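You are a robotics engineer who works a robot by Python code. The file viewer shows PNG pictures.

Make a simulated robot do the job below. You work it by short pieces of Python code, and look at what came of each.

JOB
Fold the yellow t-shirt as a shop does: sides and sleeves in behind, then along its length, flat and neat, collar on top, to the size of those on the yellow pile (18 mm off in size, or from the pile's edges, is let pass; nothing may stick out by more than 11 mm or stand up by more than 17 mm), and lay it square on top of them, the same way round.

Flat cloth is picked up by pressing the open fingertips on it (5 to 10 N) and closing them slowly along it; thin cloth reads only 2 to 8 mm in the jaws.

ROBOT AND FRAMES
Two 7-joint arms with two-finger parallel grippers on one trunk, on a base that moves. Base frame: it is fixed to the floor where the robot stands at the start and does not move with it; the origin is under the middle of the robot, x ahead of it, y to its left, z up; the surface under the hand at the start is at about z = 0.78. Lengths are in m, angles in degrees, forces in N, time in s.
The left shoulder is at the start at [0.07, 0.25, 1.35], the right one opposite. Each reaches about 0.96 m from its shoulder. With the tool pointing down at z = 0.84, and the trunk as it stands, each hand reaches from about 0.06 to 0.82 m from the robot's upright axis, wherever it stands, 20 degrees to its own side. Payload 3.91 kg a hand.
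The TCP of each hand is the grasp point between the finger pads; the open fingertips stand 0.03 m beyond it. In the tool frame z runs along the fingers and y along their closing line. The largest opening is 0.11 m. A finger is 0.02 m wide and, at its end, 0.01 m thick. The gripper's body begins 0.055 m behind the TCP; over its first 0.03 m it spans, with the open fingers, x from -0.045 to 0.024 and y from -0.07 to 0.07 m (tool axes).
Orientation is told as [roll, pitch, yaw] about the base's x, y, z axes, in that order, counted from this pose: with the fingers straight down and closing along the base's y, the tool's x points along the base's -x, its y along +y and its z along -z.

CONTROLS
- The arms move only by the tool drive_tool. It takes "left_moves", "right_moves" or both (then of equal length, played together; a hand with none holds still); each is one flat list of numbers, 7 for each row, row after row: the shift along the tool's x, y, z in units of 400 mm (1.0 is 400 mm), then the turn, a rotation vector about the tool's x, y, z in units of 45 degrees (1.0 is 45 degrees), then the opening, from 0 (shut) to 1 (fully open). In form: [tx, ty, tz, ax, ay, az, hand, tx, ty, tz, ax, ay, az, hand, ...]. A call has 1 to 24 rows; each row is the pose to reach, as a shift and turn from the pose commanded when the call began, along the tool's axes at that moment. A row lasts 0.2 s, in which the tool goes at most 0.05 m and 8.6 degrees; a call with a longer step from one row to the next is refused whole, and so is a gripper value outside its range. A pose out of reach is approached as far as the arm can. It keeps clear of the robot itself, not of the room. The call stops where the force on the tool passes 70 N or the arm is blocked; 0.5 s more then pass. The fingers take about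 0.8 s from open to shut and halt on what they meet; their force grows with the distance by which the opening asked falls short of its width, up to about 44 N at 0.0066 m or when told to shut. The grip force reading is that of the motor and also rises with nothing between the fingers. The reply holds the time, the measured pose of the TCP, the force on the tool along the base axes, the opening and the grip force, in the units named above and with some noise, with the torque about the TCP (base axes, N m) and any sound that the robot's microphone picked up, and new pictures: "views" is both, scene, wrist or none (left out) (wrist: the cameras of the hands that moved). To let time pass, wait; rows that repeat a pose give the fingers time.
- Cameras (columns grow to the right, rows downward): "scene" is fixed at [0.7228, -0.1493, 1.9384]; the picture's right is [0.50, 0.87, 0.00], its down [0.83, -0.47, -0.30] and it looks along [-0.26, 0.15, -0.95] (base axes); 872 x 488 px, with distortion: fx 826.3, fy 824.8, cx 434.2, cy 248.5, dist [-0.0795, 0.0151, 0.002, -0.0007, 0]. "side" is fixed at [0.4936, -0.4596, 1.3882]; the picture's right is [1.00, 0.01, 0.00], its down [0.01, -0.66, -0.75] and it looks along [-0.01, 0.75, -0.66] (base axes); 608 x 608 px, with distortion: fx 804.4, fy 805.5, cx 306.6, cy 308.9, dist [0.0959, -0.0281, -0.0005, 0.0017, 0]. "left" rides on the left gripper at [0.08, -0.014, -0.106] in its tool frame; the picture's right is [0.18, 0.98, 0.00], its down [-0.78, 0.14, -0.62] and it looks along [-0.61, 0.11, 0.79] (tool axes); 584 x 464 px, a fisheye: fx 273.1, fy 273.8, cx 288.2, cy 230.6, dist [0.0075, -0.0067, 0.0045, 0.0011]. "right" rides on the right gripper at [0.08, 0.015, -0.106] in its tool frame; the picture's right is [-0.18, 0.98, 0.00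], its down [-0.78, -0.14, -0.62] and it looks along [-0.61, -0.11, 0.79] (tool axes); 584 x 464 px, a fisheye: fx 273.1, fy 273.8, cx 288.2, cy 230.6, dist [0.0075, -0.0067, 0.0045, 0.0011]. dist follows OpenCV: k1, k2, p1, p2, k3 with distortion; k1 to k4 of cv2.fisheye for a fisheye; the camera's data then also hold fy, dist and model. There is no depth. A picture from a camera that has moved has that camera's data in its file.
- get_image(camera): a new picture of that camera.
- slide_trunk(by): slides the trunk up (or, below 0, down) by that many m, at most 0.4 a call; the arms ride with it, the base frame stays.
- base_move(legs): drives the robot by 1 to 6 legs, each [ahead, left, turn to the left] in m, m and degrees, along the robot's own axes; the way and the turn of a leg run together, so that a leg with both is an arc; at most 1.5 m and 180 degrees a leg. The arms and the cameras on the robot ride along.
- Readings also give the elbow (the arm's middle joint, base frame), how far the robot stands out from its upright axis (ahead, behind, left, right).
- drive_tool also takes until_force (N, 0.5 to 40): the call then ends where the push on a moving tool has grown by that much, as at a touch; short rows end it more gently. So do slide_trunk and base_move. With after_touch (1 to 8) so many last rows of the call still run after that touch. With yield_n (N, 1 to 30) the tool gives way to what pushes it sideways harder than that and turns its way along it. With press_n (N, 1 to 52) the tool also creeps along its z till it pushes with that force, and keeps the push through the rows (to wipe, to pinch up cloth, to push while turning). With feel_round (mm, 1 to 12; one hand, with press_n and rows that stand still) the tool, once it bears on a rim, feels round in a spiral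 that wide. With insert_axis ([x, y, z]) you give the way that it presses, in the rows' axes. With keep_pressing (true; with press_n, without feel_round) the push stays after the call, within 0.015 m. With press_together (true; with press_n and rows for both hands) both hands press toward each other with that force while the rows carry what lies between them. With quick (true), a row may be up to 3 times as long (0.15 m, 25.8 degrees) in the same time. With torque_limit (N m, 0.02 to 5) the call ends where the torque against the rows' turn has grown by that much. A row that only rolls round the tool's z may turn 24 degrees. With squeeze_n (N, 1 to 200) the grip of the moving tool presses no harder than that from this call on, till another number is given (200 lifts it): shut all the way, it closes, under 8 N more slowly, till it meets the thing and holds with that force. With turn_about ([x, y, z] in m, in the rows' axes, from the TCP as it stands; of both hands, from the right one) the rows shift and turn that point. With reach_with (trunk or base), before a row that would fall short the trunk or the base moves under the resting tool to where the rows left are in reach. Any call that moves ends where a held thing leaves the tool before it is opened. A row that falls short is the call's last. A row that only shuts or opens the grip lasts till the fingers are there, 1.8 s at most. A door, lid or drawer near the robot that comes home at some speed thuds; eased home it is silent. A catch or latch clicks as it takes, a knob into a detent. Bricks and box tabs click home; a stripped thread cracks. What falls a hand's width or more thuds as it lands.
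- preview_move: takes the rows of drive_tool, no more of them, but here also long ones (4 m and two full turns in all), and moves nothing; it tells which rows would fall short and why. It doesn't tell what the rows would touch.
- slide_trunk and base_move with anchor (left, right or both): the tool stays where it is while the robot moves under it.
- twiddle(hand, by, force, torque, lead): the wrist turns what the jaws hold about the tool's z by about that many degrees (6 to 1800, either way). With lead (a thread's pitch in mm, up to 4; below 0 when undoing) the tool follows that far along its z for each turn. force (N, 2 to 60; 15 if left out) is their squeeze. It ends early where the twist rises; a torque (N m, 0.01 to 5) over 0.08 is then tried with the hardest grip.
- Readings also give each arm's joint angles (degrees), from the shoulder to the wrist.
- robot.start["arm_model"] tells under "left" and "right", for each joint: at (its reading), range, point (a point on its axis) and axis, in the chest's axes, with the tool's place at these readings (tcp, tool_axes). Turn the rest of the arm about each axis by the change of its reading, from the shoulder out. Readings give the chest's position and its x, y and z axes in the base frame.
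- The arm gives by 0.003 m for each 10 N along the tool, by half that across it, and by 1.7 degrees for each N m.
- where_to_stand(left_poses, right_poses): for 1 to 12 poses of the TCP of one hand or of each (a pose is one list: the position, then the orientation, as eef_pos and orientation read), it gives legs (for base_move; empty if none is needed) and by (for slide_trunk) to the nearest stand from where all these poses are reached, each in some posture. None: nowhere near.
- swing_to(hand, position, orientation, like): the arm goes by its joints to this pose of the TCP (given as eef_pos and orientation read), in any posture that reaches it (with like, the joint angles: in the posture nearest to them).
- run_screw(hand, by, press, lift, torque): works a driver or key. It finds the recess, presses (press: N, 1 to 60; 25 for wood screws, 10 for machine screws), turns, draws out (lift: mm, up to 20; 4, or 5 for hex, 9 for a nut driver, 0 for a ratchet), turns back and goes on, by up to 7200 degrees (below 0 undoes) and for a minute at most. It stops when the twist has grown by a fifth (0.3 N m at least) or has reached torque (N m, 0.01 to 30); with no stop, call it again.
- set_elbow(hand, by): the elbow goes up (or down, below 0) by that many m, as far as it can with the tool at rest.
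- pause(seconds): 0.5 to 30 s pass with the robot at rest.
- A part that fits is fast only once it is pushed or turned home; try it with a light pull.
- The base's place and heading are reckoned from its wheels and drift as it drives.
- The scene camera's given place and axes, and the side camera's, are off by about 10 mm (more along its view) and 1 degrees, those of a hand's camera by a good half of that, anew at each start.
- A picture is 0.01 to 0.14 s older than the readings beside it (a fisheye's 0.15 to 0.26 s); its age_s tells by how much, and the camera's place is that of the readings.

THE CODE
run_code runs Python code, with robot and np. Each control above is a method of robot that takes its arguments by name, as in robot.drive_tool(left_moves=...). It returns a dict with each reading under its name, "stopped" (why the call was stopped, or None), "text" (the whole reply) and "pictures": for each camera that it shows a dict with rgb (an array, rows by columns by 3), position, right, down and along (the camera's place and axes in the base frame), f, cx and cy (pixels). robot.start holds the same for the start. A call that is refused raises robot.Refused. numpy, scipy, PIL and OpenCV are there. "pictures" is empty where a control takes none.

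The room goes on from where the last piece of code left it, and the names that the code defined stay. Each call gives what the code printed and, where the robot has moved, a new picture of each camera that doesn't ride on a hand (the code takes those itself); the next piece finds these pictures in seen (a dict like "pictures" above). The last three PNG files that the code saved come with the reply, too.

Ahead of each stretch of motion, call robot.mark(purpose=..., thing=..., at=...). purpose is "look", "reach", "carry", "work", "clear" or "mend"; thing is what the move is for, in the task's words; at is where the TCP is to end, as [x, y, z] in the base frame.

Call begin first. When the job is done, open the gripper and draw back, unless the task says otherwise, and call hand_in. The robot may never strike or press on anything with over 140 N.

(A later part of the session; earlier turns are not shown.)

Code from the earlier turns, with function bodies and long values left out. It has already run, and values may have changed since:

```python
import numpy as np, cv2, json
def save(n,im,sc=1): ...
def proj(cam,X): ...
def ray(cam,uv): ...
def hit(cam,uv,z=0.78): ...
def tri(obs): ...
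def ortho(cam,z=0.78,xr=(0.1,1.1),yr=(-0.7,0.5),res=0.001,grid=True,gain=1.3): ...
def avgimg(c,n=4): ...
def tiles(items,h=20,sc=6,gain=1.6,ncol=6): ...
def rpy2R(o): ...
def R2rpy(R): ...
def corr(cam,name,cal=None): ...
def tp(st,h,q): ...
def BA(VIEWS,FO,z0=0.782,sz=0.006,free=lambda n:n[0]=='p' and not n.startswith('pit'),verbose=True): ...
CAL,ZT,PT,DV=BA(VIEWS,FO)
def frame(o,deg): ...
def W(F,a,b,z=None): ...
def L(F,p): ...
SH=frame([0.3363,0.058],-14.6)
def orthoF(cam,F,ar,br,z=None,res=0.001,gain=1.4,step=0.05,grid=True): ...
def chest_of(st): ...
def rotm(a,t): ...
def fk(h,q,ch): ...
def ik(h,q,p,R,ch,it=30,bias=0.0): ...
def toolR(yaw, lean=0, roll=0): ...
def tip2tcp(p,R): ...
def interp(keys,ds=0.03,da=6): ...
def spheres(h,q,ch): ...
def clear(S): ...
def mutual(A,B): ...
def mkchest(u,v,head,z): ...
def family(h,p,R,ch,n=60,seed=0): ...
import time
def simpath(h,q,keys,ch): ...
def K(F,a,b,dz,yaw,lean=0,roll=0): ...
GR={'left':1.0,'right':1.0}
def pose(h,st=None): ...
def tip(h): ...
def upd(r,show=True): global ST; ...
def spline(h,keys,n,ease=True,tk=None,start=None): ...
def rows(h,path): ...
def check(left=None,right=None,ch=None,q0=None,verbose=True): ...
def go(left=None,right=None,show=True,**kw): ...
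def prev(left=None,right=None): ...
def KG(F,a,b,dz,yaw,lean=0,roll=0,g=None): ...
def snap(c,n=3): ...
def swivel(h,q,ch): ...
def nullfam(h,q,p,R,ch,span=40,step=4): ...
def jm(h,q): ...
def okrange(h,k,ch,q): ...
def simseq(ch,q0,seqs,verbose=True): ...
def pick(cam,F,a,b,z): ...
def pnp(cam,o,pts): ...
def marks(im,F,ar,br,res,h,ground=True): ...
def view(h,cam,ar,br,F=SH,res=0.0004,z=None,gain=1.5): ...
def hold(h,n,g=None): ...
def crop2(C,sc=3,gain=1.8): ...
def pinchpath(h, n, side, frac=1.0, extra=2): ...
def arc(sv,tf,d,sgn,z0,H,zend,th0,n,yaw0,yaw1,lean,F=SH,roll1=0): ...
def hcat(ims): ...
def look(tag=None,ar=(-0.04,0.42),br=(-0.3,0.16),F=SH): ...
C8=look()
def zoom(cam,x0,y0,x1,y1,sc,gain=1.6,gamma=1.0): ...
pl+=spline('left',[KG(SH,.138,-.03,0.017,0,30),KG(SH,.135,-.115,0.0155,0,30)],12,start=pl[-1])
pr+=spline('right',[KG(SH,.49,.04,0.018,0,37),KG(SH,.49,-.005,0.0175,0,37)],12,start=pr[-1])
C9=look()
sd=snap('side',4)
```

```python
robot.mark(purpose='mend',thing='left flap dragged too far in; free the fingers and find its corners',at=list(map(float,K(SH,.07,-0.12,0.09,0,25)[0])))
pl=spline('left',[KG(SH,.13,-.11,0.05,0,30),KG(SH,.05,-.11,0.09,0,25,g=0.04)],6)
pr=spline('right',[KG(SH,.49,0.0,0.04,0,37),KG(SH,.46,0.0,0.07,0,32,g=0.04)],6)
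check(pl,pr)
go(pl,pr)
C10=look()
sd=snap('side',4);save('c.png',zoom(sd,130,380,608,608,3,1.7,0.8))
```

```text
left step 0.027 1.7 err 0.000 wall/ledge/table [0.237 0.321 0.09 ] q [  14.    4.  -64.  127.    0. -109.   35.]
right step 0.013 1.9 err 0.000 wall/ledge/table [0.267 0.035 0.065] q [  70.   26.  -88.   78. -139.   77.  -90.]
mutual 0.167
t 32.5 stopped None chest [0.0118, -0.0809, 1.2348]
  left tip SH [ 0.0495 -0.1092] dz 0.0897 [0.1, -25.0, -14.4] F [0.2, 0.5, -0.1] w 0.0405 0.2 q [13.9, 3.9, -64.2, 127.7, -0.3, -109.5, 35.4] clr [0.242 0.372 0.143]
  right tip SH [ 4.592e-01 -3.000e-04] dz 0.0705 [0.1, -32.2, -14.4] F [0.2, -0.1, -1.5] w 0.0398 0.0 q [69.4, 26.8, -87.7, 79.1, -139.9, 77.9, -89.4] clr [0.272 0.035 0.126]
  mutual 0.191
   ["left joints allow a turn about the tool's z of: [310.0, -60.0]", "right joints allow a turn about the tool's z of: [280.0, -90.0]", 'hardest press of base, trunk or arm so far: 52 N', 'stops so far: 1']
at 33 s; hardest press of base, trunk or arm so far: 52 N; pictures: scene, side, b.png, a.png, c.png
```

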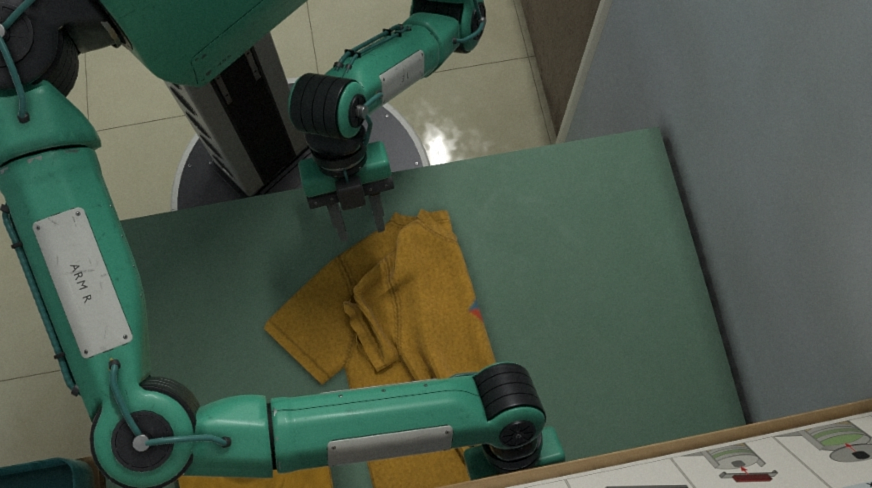

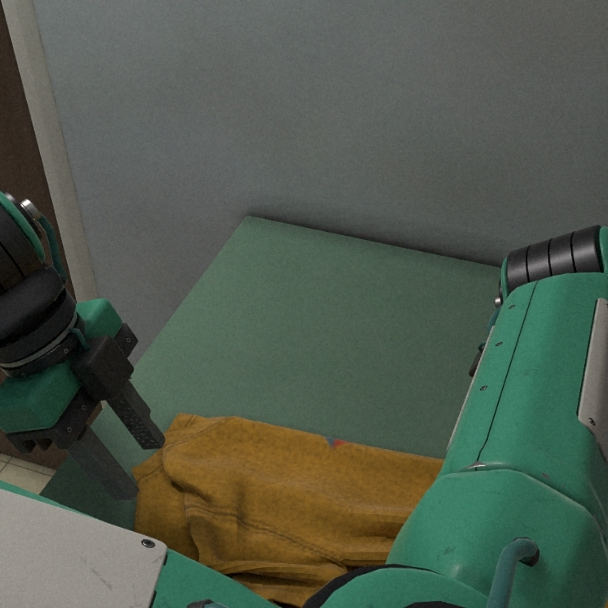

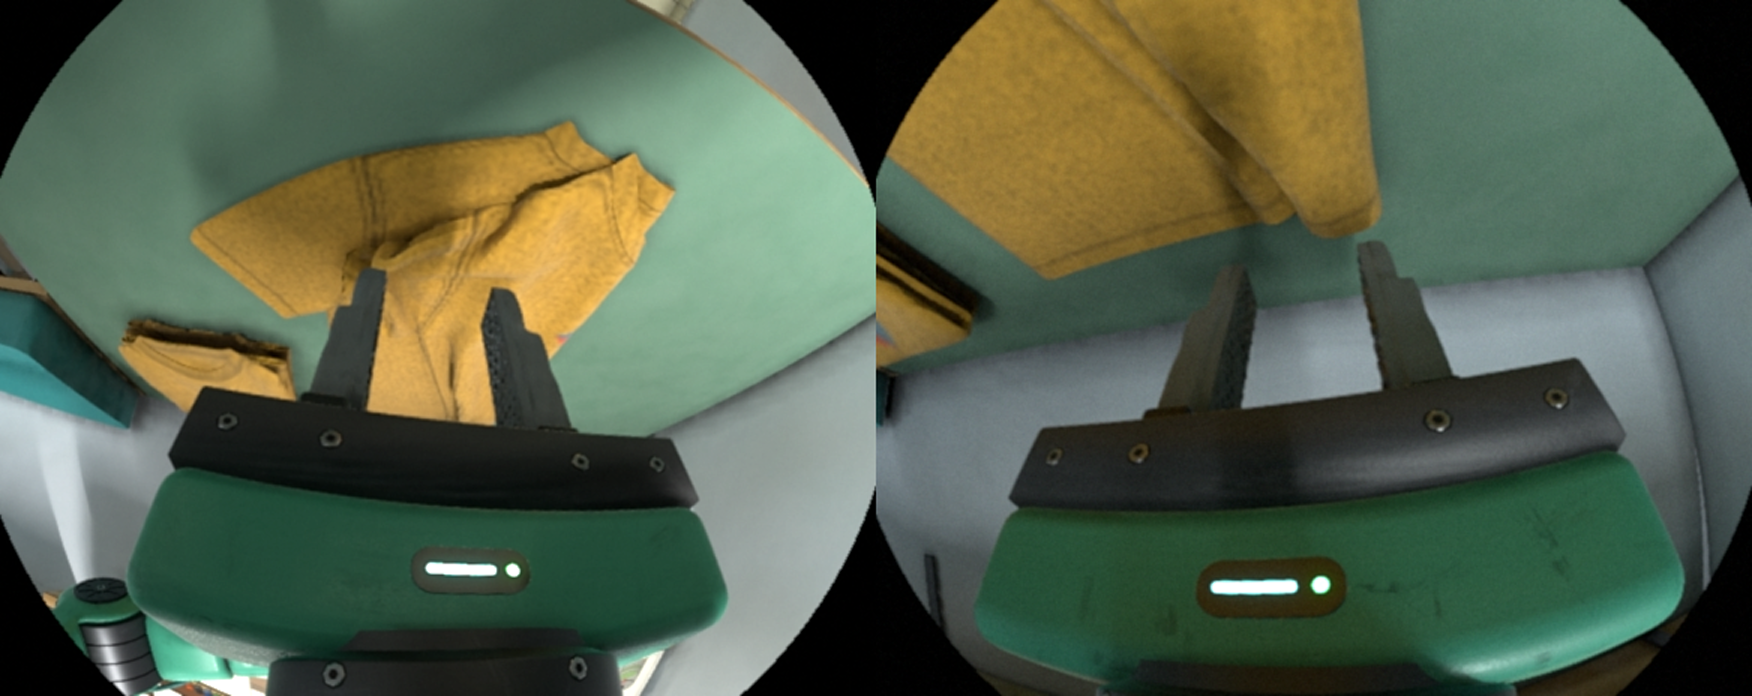

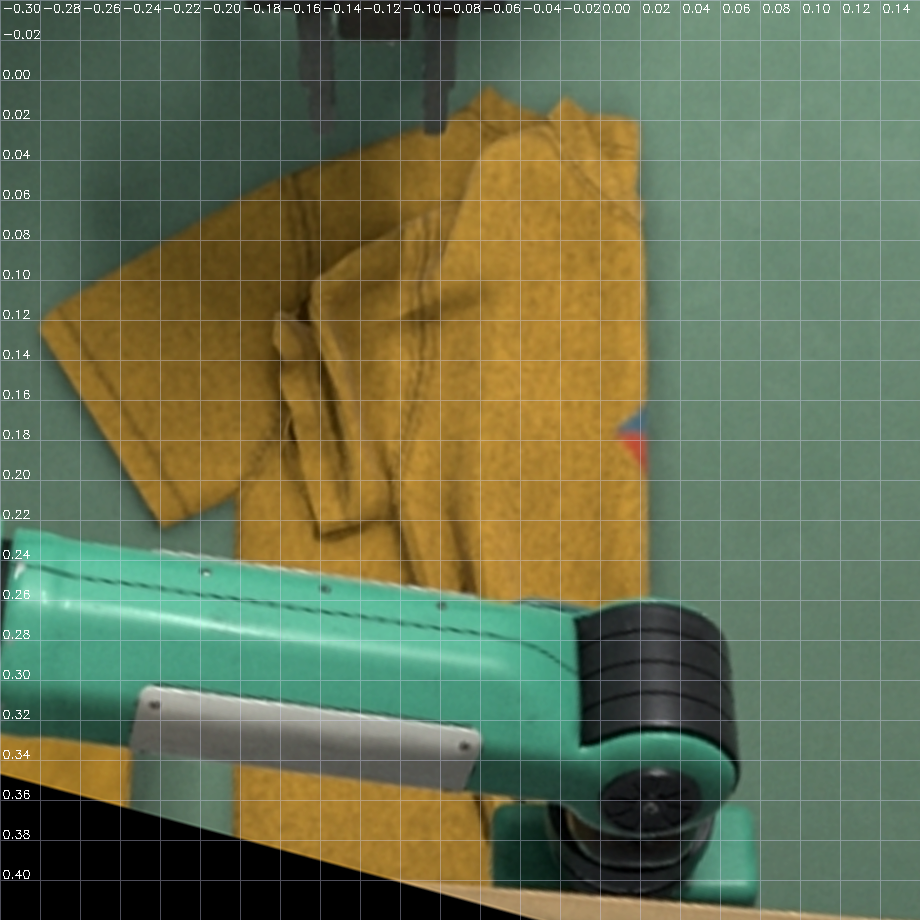

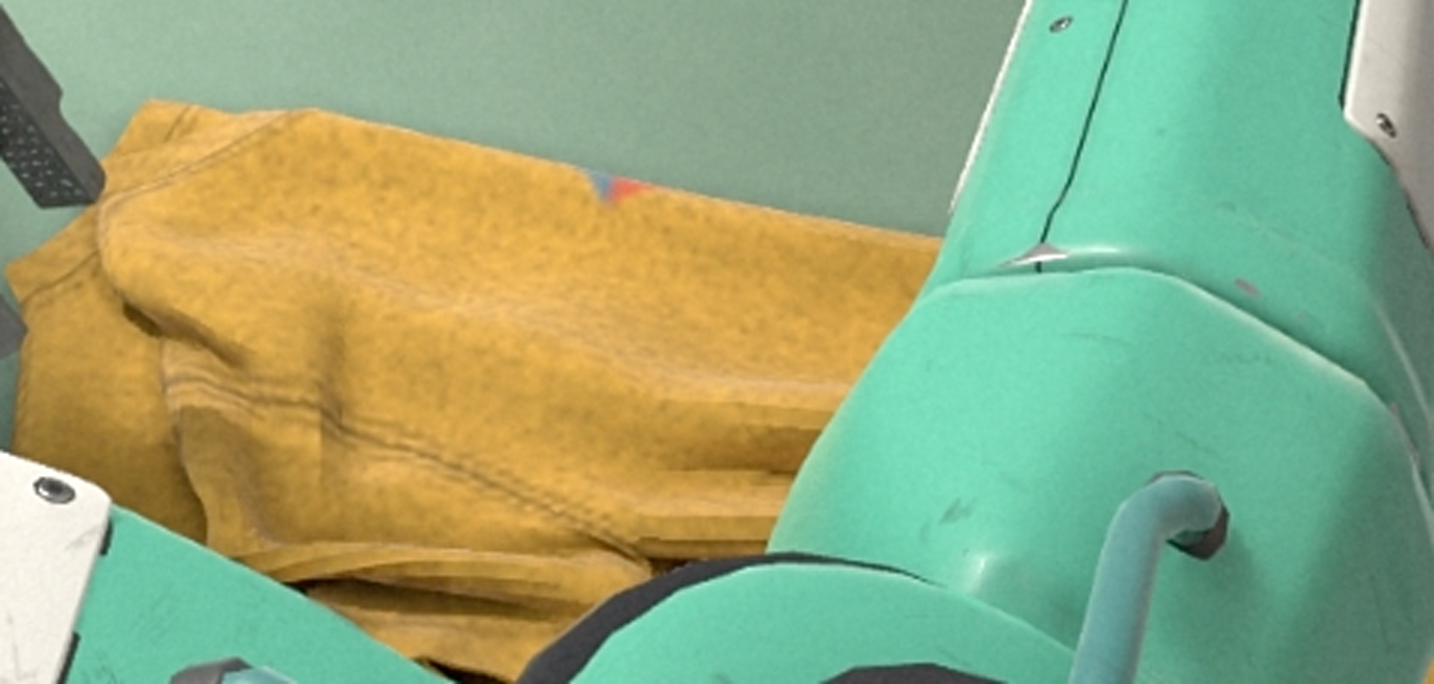

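```python
sc10=snap('scene',10)
save('a.png',hcat([zoom(sc10,320,240,440,400,7,2.0,0.8),zoom(C10['left'],200,120,380,290,5,1.4,0.9)]))
save('b.png',hcat([view('right',C10['right'],(0.34,0.58),(-0.12,0.12),z=ZT+0.006,res=0.0003,gain=2),zoom(snap('right',6),150,0,380,190,4,2.0,0.9)]))
```

```text
at 33 s; hardest press of base, trunk or arm so far: 52 N; pictures: a.png, b.png
```

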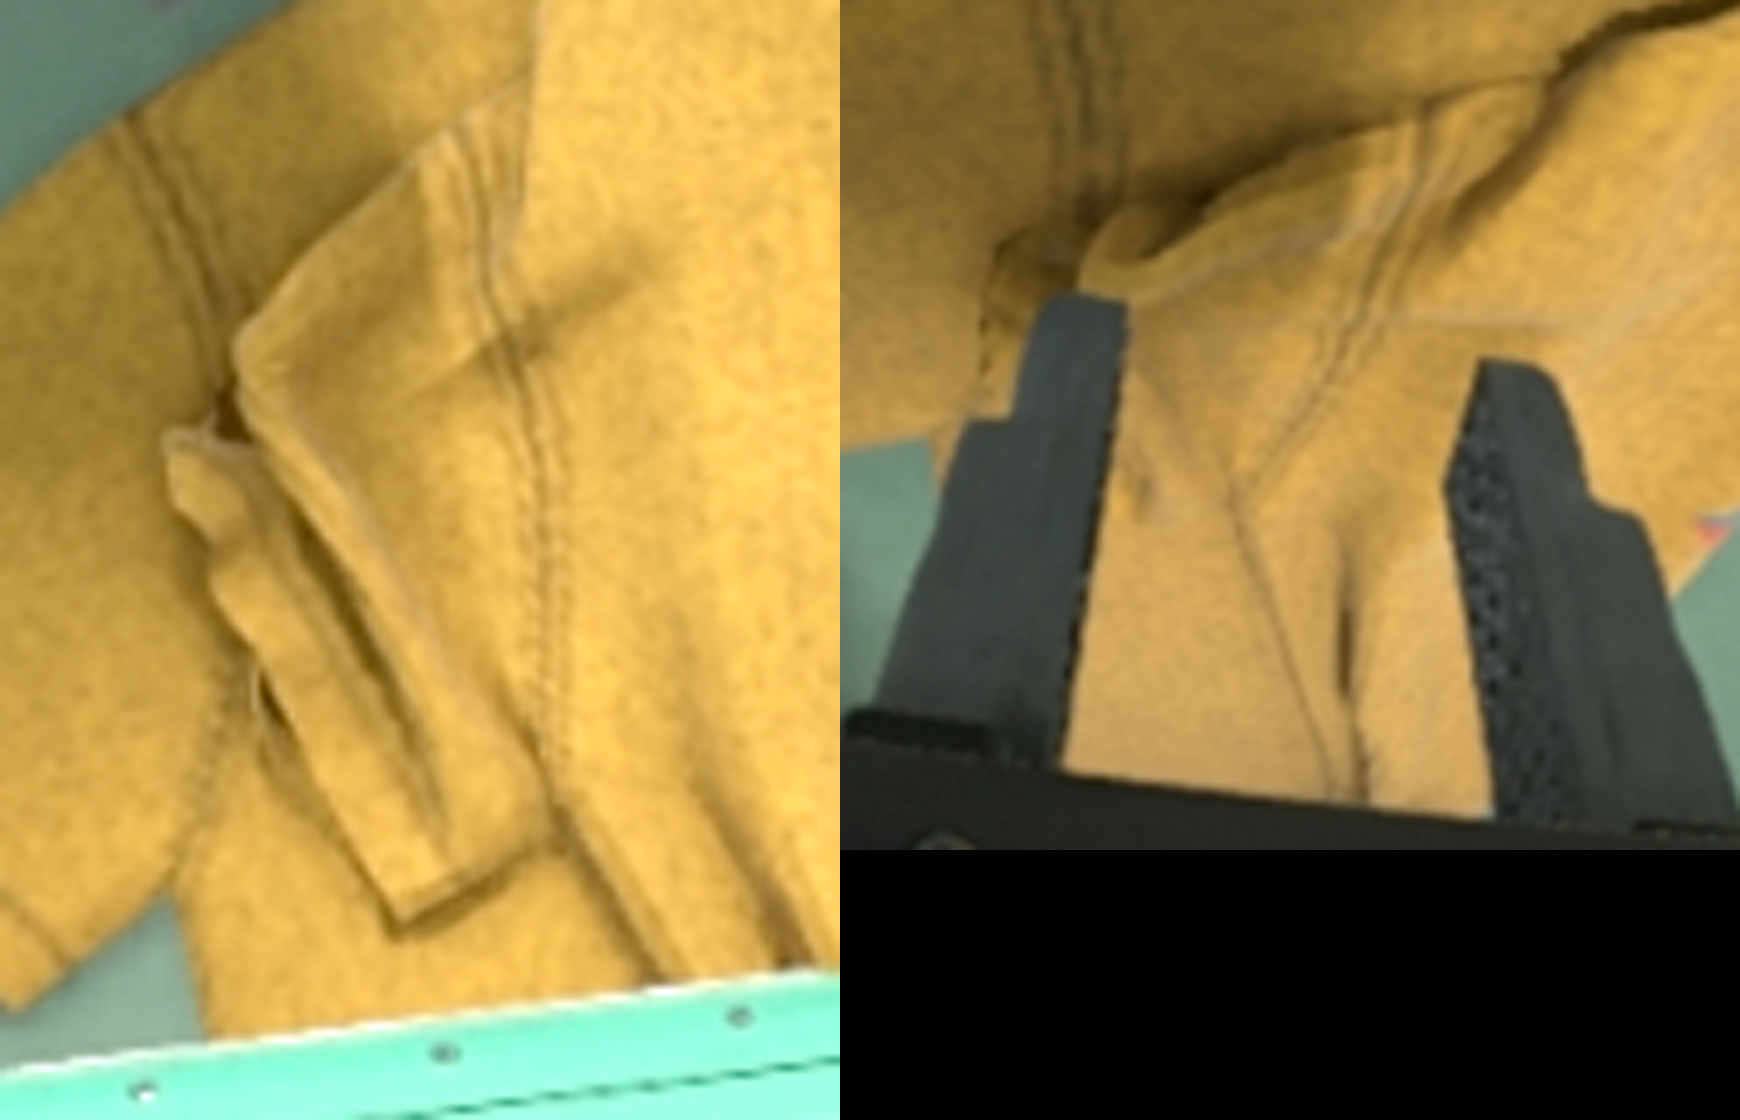

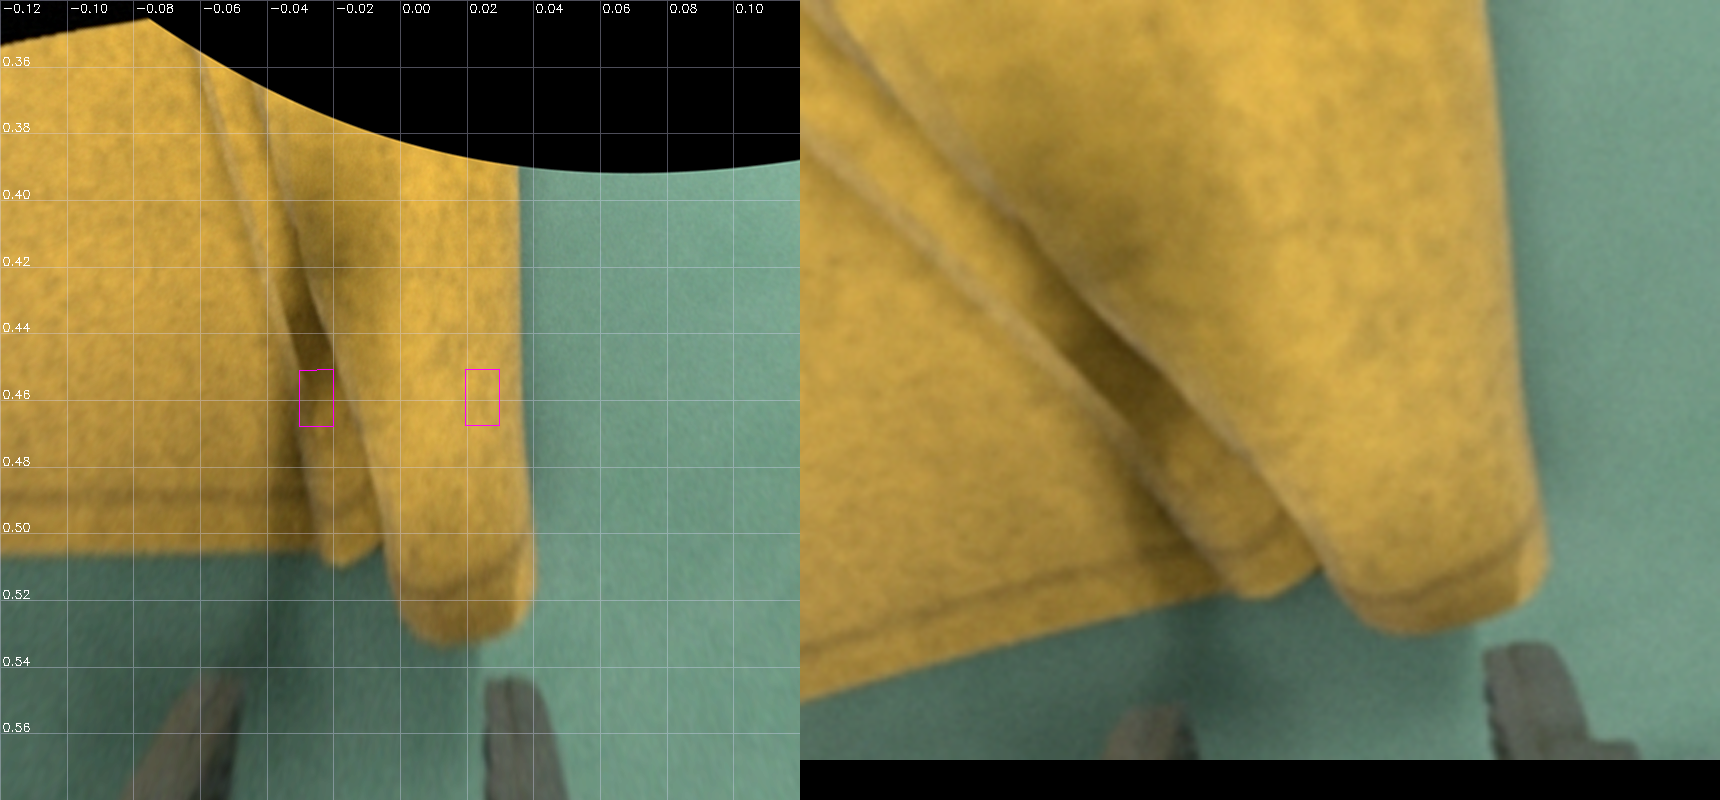

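```python
for nm,a,b in [('tip',(232,168.6),(344.3,302.1)),('ridge',(249,172),(354,291))]:
    X,e=tri([(C10['left'],np.array(a)),(sc10,np.array(b))]);print(nm,np.round(L(SH,X),4),round(X[2]-ZT,4),e)
save('a.png',hcat([zoom(C9['left'],190,130,340,260,6,1.8,0.9),zoom(snap('left',8),200,140,300,230,8,2.0,0.9)]))
save('b.png',orthoF(sc10,SH,(0.06,0.26),(-0.22,-0.04),z=ZT+0.018,res=0.0002,step=0.02,gain=2))
```

```text
tip [ 0.1204 -0.1588] 0.0157 [array([-1.2, -0.2]), array([ 0.8, -0.1])]
ridge [ 0.1106 -0.1413] 0.0249 [array([-1.2, -0.2]), array([ 0.8, -0.2])]
at 33 s; hardest press of base, trunk or arm so far: 52 N; pictures: a.png, b.png
```

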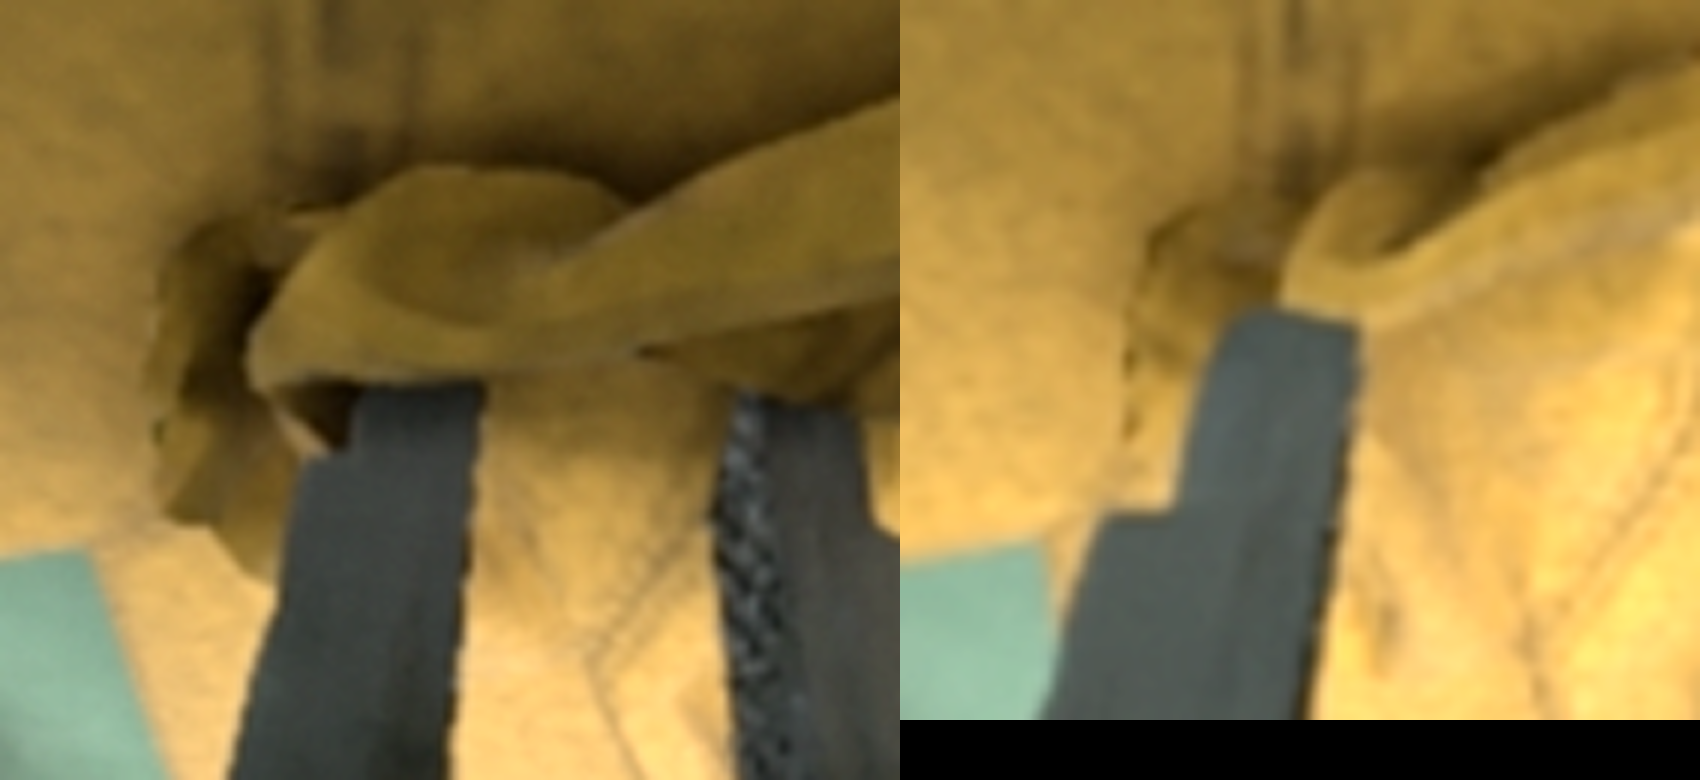

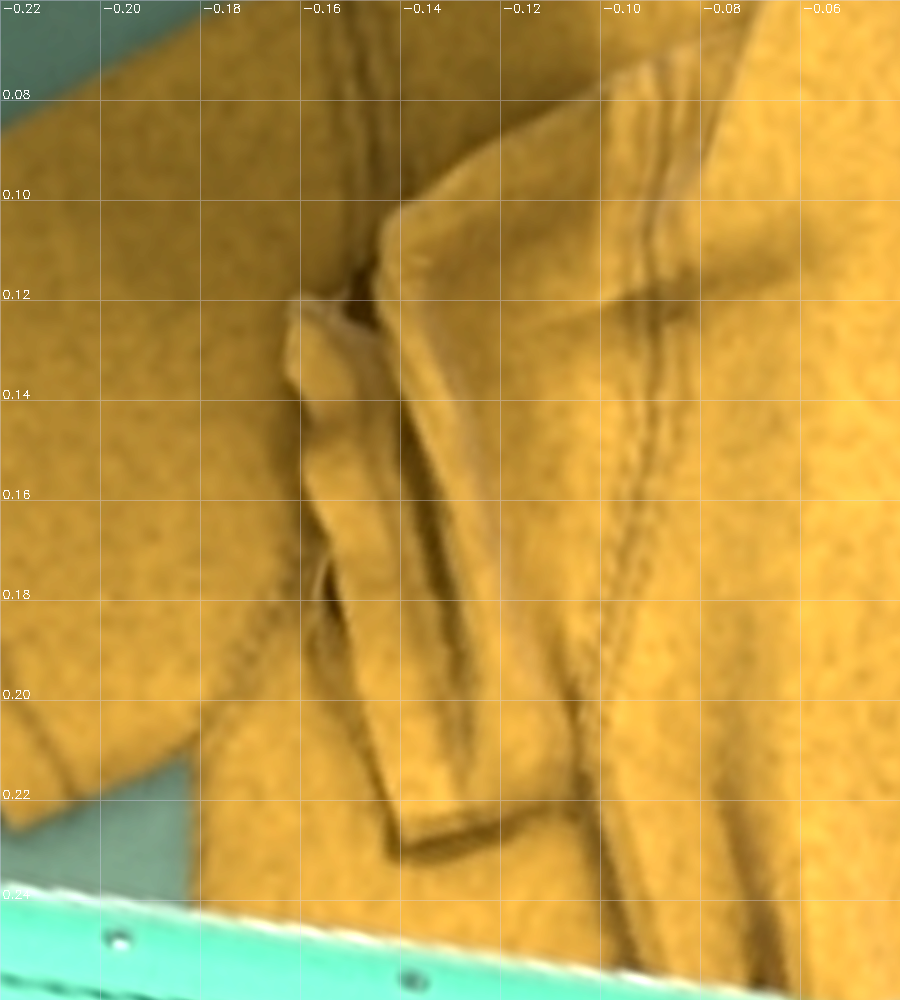

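```python
robot.mark(purpose='mend',thing='retake the left sleeve tip and hem corner',at=list(map(float,K(SH,.135,-.158,0.013,8,20)[0])))
pl=spline('left',[KG(SH,.135,-.158,0.04,8,20,g=0.024)],5)
pr=spline('right',[KG(SH,.495,-.02,0.038,5,35,g=0.025)],5)
check(pl,pr)
go(pl,pr)
time.sleep(0.4)
C11={c:snap(c,5) for c in['left','right']}
save('b.png',crop2(C11,gain=1.7))
save('a.png',hcat([view('left',C11['left'],(0.06,0.22),(-0.22,-0.08),z=ZT+0.016,res=0.0002,gain=1.6),view('right',C11['right'],(0.42,0.56),(-0.08,0.06),z=ZT+0.008,res=0.0002,gain=2)]))
```

```text
left step 0.028 2.3 err 0.000 wall/ledge/table [0.25  0.291 0.093] q [  17.   -8.  -62.  104.   -2. -104.   40.]
right step 0.013 1.4 err 0.000 wall/ledge/table [0.273 0.035 0.084] q [  67.   28.  -90.   74. -143.   68.  -95.]
mutual 0.143
t 35.0 stopped None chest [0.0122, -0.0816, 1.2348]
  left tip SH [ 0.135  -0.1583] dz 0.0400 [0.1, -20.1, -6.7] F [0.1, 0.2, -0.1] w 0.0233 0.1 q [16.4, -8.2, -62.5, 104.9, -2.5, -104.3, 40.0] clr [0.302 0.295 0.094]
  right tip SH [ 0.495 -0.02 ] dz 0.0389 [0.0, -34.8, -9.5] F [0.4, -0.3, -1.5] w 0.0238 0.1 q [67.7, 28.9, -89.7, 75.3, -142.8, 68.8, -94.2] clr [0.294 0.033 0.088]
  mutual 0.143
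   ["left joints allow a turn about the tool's z of: [290.0, 0.0]", "right joints allow a turn about the tool's z of: [280.0, -100.0]", 'hardest press of base, trunk or arm so far: 52 N', 'stops so far: 1']
at 35 s; hardest press of base, trunk or arm so far: 52 N; pictures: scene, side, b.png, a.png
```

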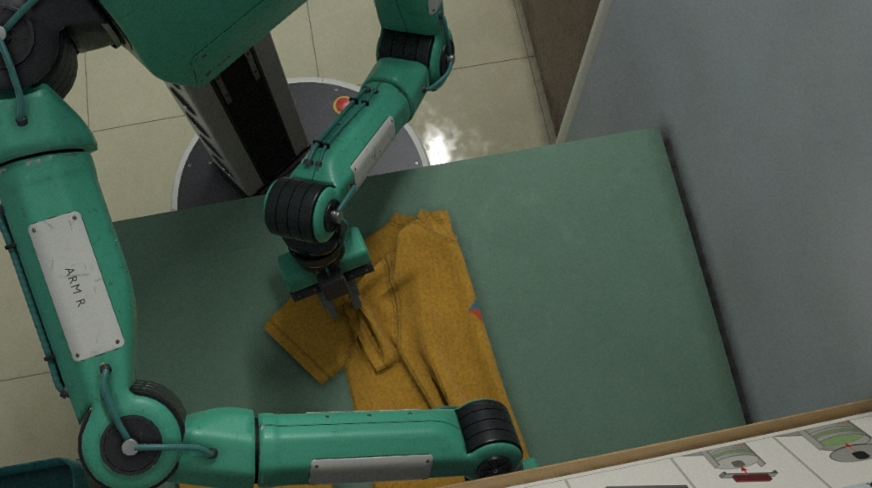

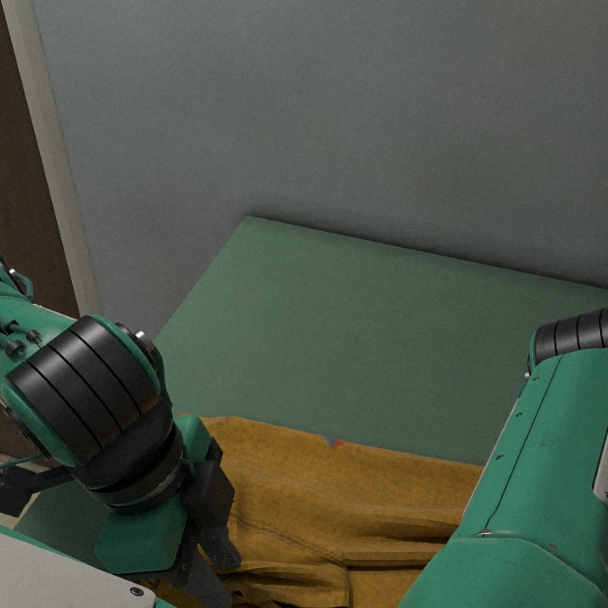

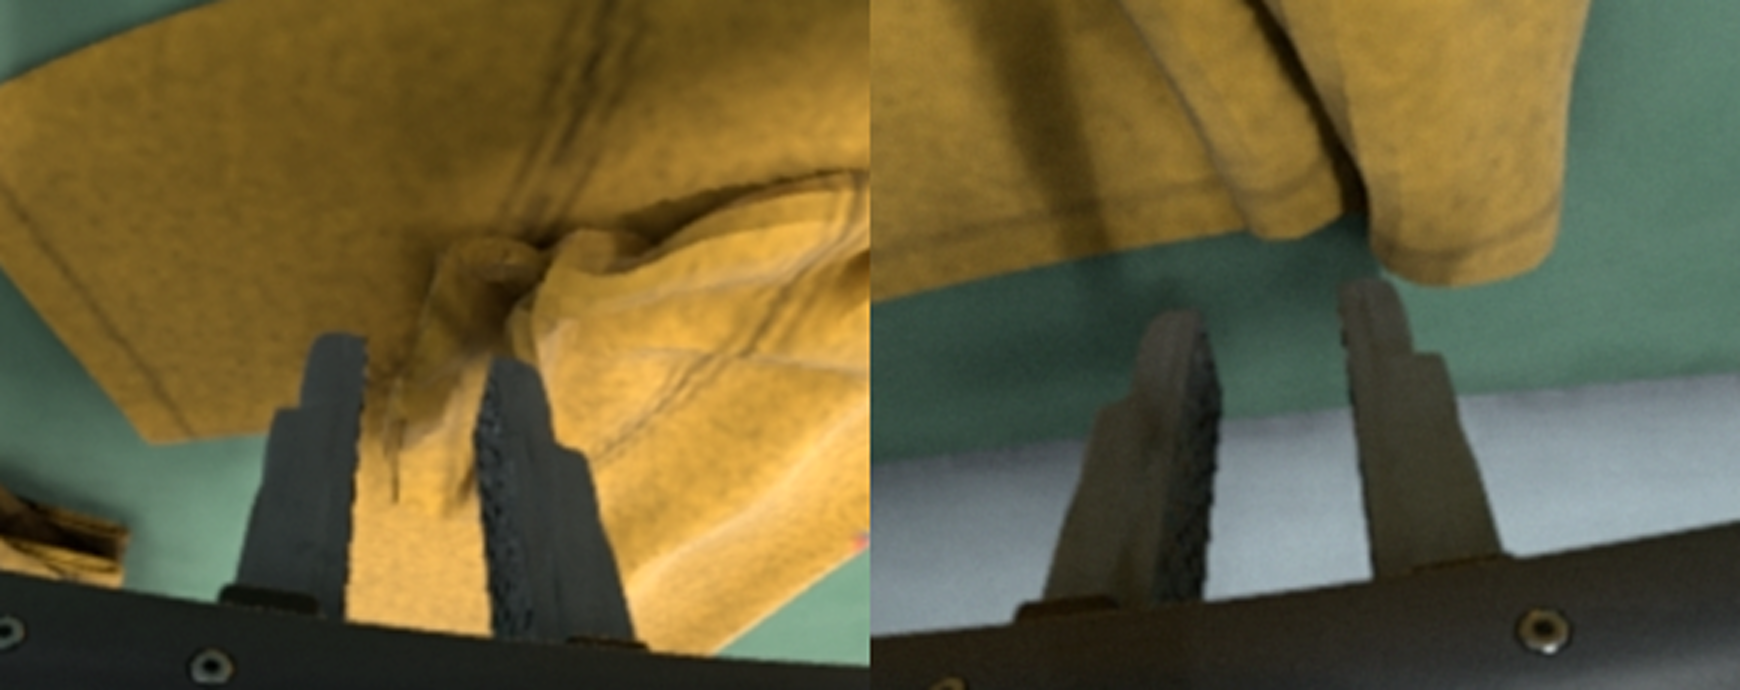

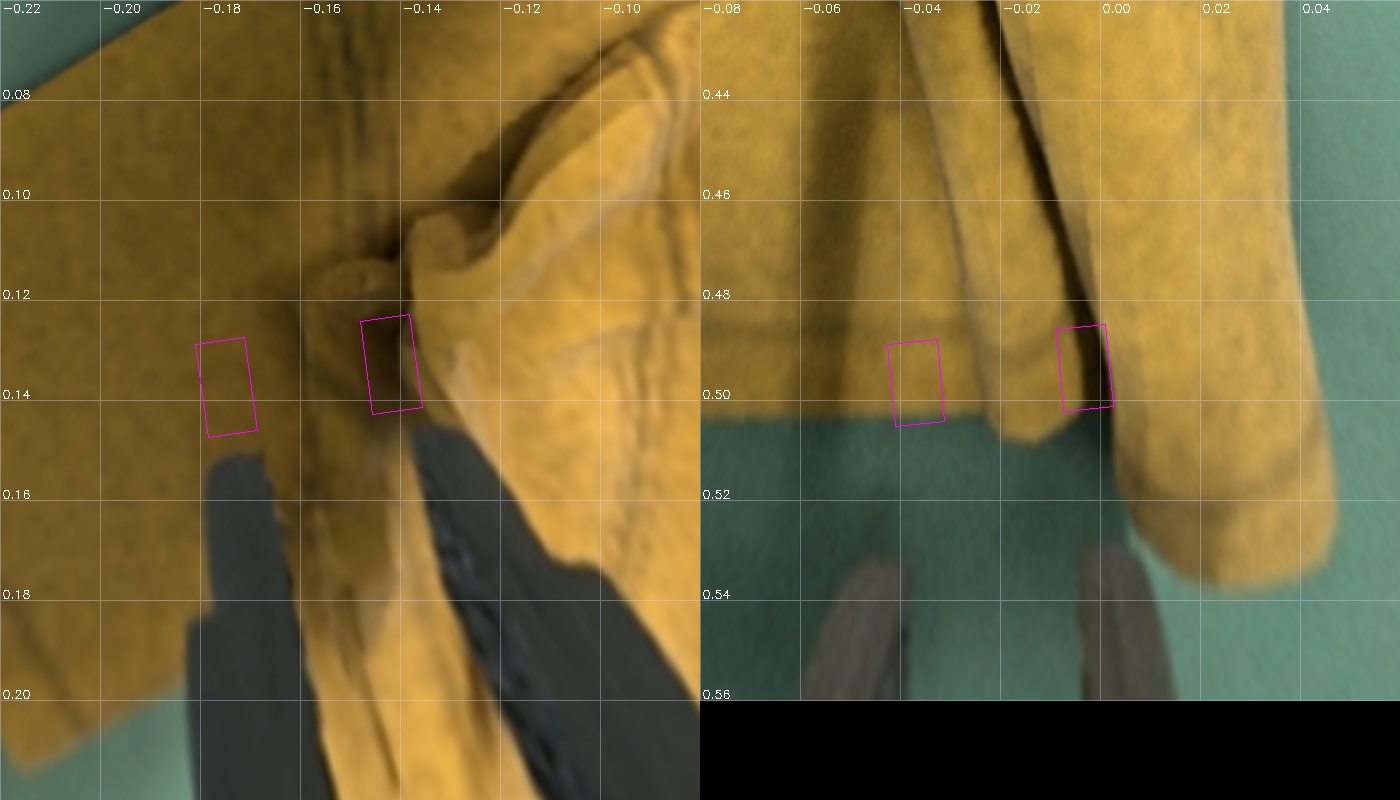

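```python
pl=spline('left',[KG(SH,.132,-.156,0.0108,8,20)],5)
pr=spline('right',[KG(SH,.494,-.018,0.0135,5,35)],5)
go(pl,pr)
time.sleep(0.4)
C12={c:snap(c,4) for c in['left','right']}
save('b.png',crop2(C12,gain=1.7))
```

```text
t 36.5 stopped None chest [0.0118, -0.0816, 1.2352]
  left tip SH [ 0.1325 -0.1567] dz 0.0125 [0.2, -20.2, -6.7] F [1.0, 0.0, 3.1] w 0.0233 0.0 q [15.0, -6.6, -63.0, 103.0, -3.2, -100.2, 40.3] clr [0.299 0.304 0.081]
  right tip SH [ 0.494  -0.0176] dz 0.0147 [0.0, -35.3, -9.6] F [0.6, -0.5, 1.7] w 0.0238 0.0 q [66.0, 27.5, -90.5, 72.6, -144.7, 66.6, -93.0] clr [0.292 0.042 0.062]
  mutual 0.152
   ["left joints allow a turn about the tool's z of: [290.0, -10.0]", "right joints allow a turn about the tool's z of: [280.0, -100.0]", 'hardest press of base, trunk or arm so far: 52 N', 'stops so far: 1']
at 37 s; hardest press of base, trunk or arm so far: 52 N; pictures: scene, side, b.png
```

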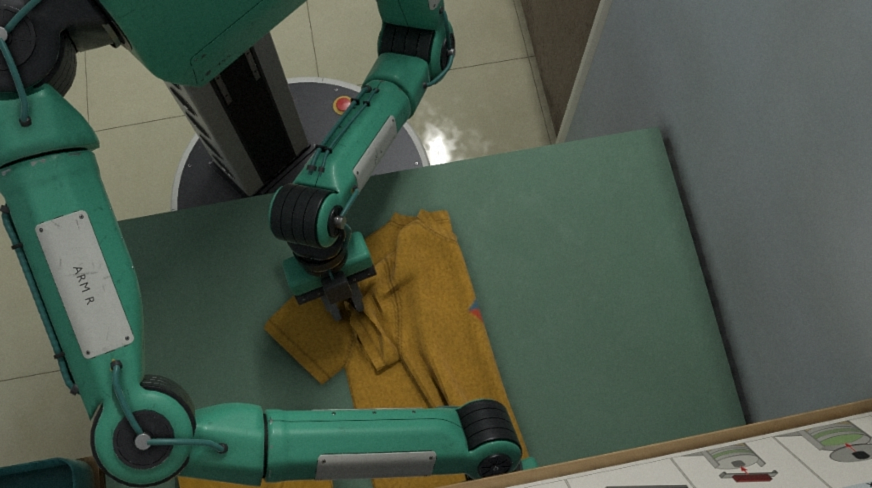

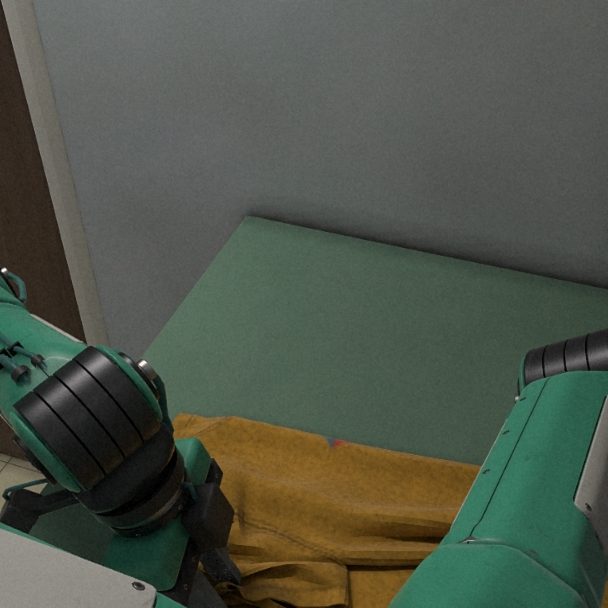

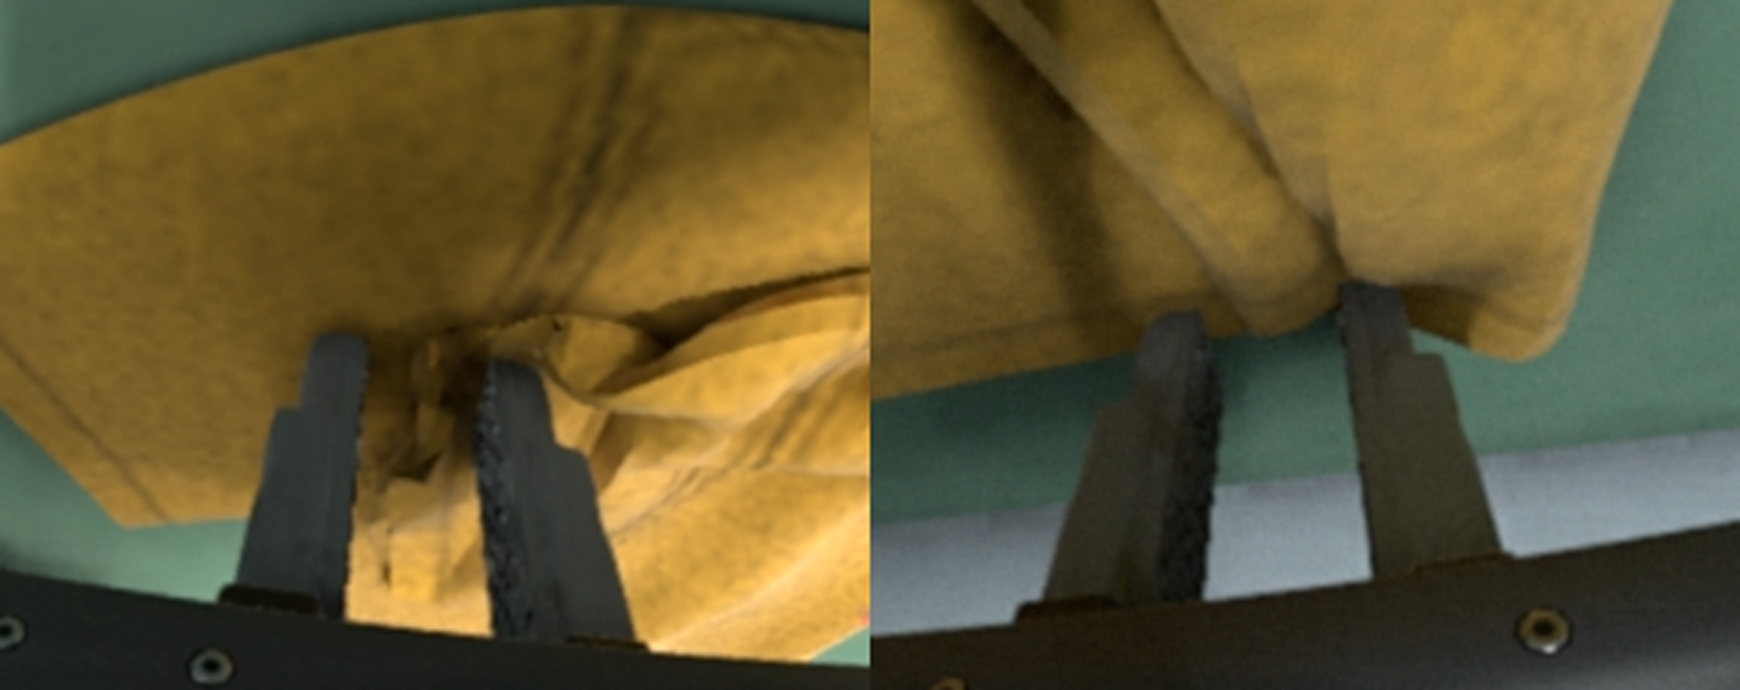

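```python
def closepath(h,side,ws,frac=1.0,lift=0.0):
    p,R=pose(h);w=GR[h]*0.11
    return [(p+R[:,1]*side*frac*(w-max(g,0.004))/2+np.array([0,0,lift*(w-g)/w]),R,g) for g in ws]
go(closepath('left',1,[0.017,0.012,0,0,0],0.8),closepath('right',1,[0.018,0.012,0,0,0],0.8))
tl=L(SH,tip('left'));tr=L(SH,tip('right'))
go(spline('left',[KG(SH,tl[0],tl[1]+0.015,0.05,6,23,g=0)],4),spline('right',[KG(SH,tr[0],tr[1]+0.005,0.04,5,36,g=0)],4))
time.sleep(0.4)
C13={c:snap(c,3) for c in['left','right']}
save('b.png',np.clip(np.hstack([C13['left']['rgb'],C13['right']['rgb']])*1.6,0,255).astype(np.uint8),1.5)
```

```text
t 41.3 stopped None chest [0.0116, -0.0818, 1.235]
  left tip SH [ 0.1316 -0.1498] dz 0.0121 [-0.1, -20.3, -6.8] F [0.6, -1.3, 4.0] w 0.0033 8.9 q [14.9, -5.8, -62.4, 103.8, -2.6, -100.0, 39.8] clr [0.294 0.307 0.081]
  right tip SH [ 0.4927 -0.0097] dz 0.0138 [0.2, -35.3, -9.8] F [0.2, -1.7, 1.7] w 0.0024 5.4 q [66.1, 26.3, -90.5, 71.5, -144.7, 66.6, -92.9] clr [0.284 0.044 0.062]
  mutual 0.154
   ['left_mean force: [0.53, -1.38, 4.15]', 'right_mean force: [0.06, -1.86, 1.62]', "left joints allow a turn about the tool's z of: [290.0, -20.0]", "right joints allow a turn about the tool's z of: [280.0, -100.0]", 'hardest press of base, trunk or arm so far: 52 N', 'stops so far: 1']
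t 42.6 stopped None chest [0.0121, -0.0811, 1.2351]
  left tip SH [ 0.1314 -0.1335] dz 0.0485 [-0.1, -22.5, -8.5] F [0.2, 0.3, -0.3] w 0.0033 8.3 q [17.0, -4.5, -61.8, 109.2, -1.0, -103.2, 38.1] clr [0.278 0.303 0.1  ]
  right tip SH [ 0.4937 -0.0041] dz 0.0389 [0.0, -35.6, -9.6] F [-0.1, -0.2, -1.7] w 0.0024 5.6 q [67.9, 26.7, -90.1, 73.4, -143.7, 68.9, -93.4] clr [0.278 0.038 0.085]
  mutual 0.156
   ["left joints allow a turn about the tool's z of: [290.0, -20.0]", "right joints allow a turn about the tool's z of: [280.0, -100.0]", 'hardest press of base, trunk or arm so far: 52 N', 'stops so far: 1']
at 43 s; hardest press of base, trunk or arm so far: 52 N; pictures: scene, side, b.png
```

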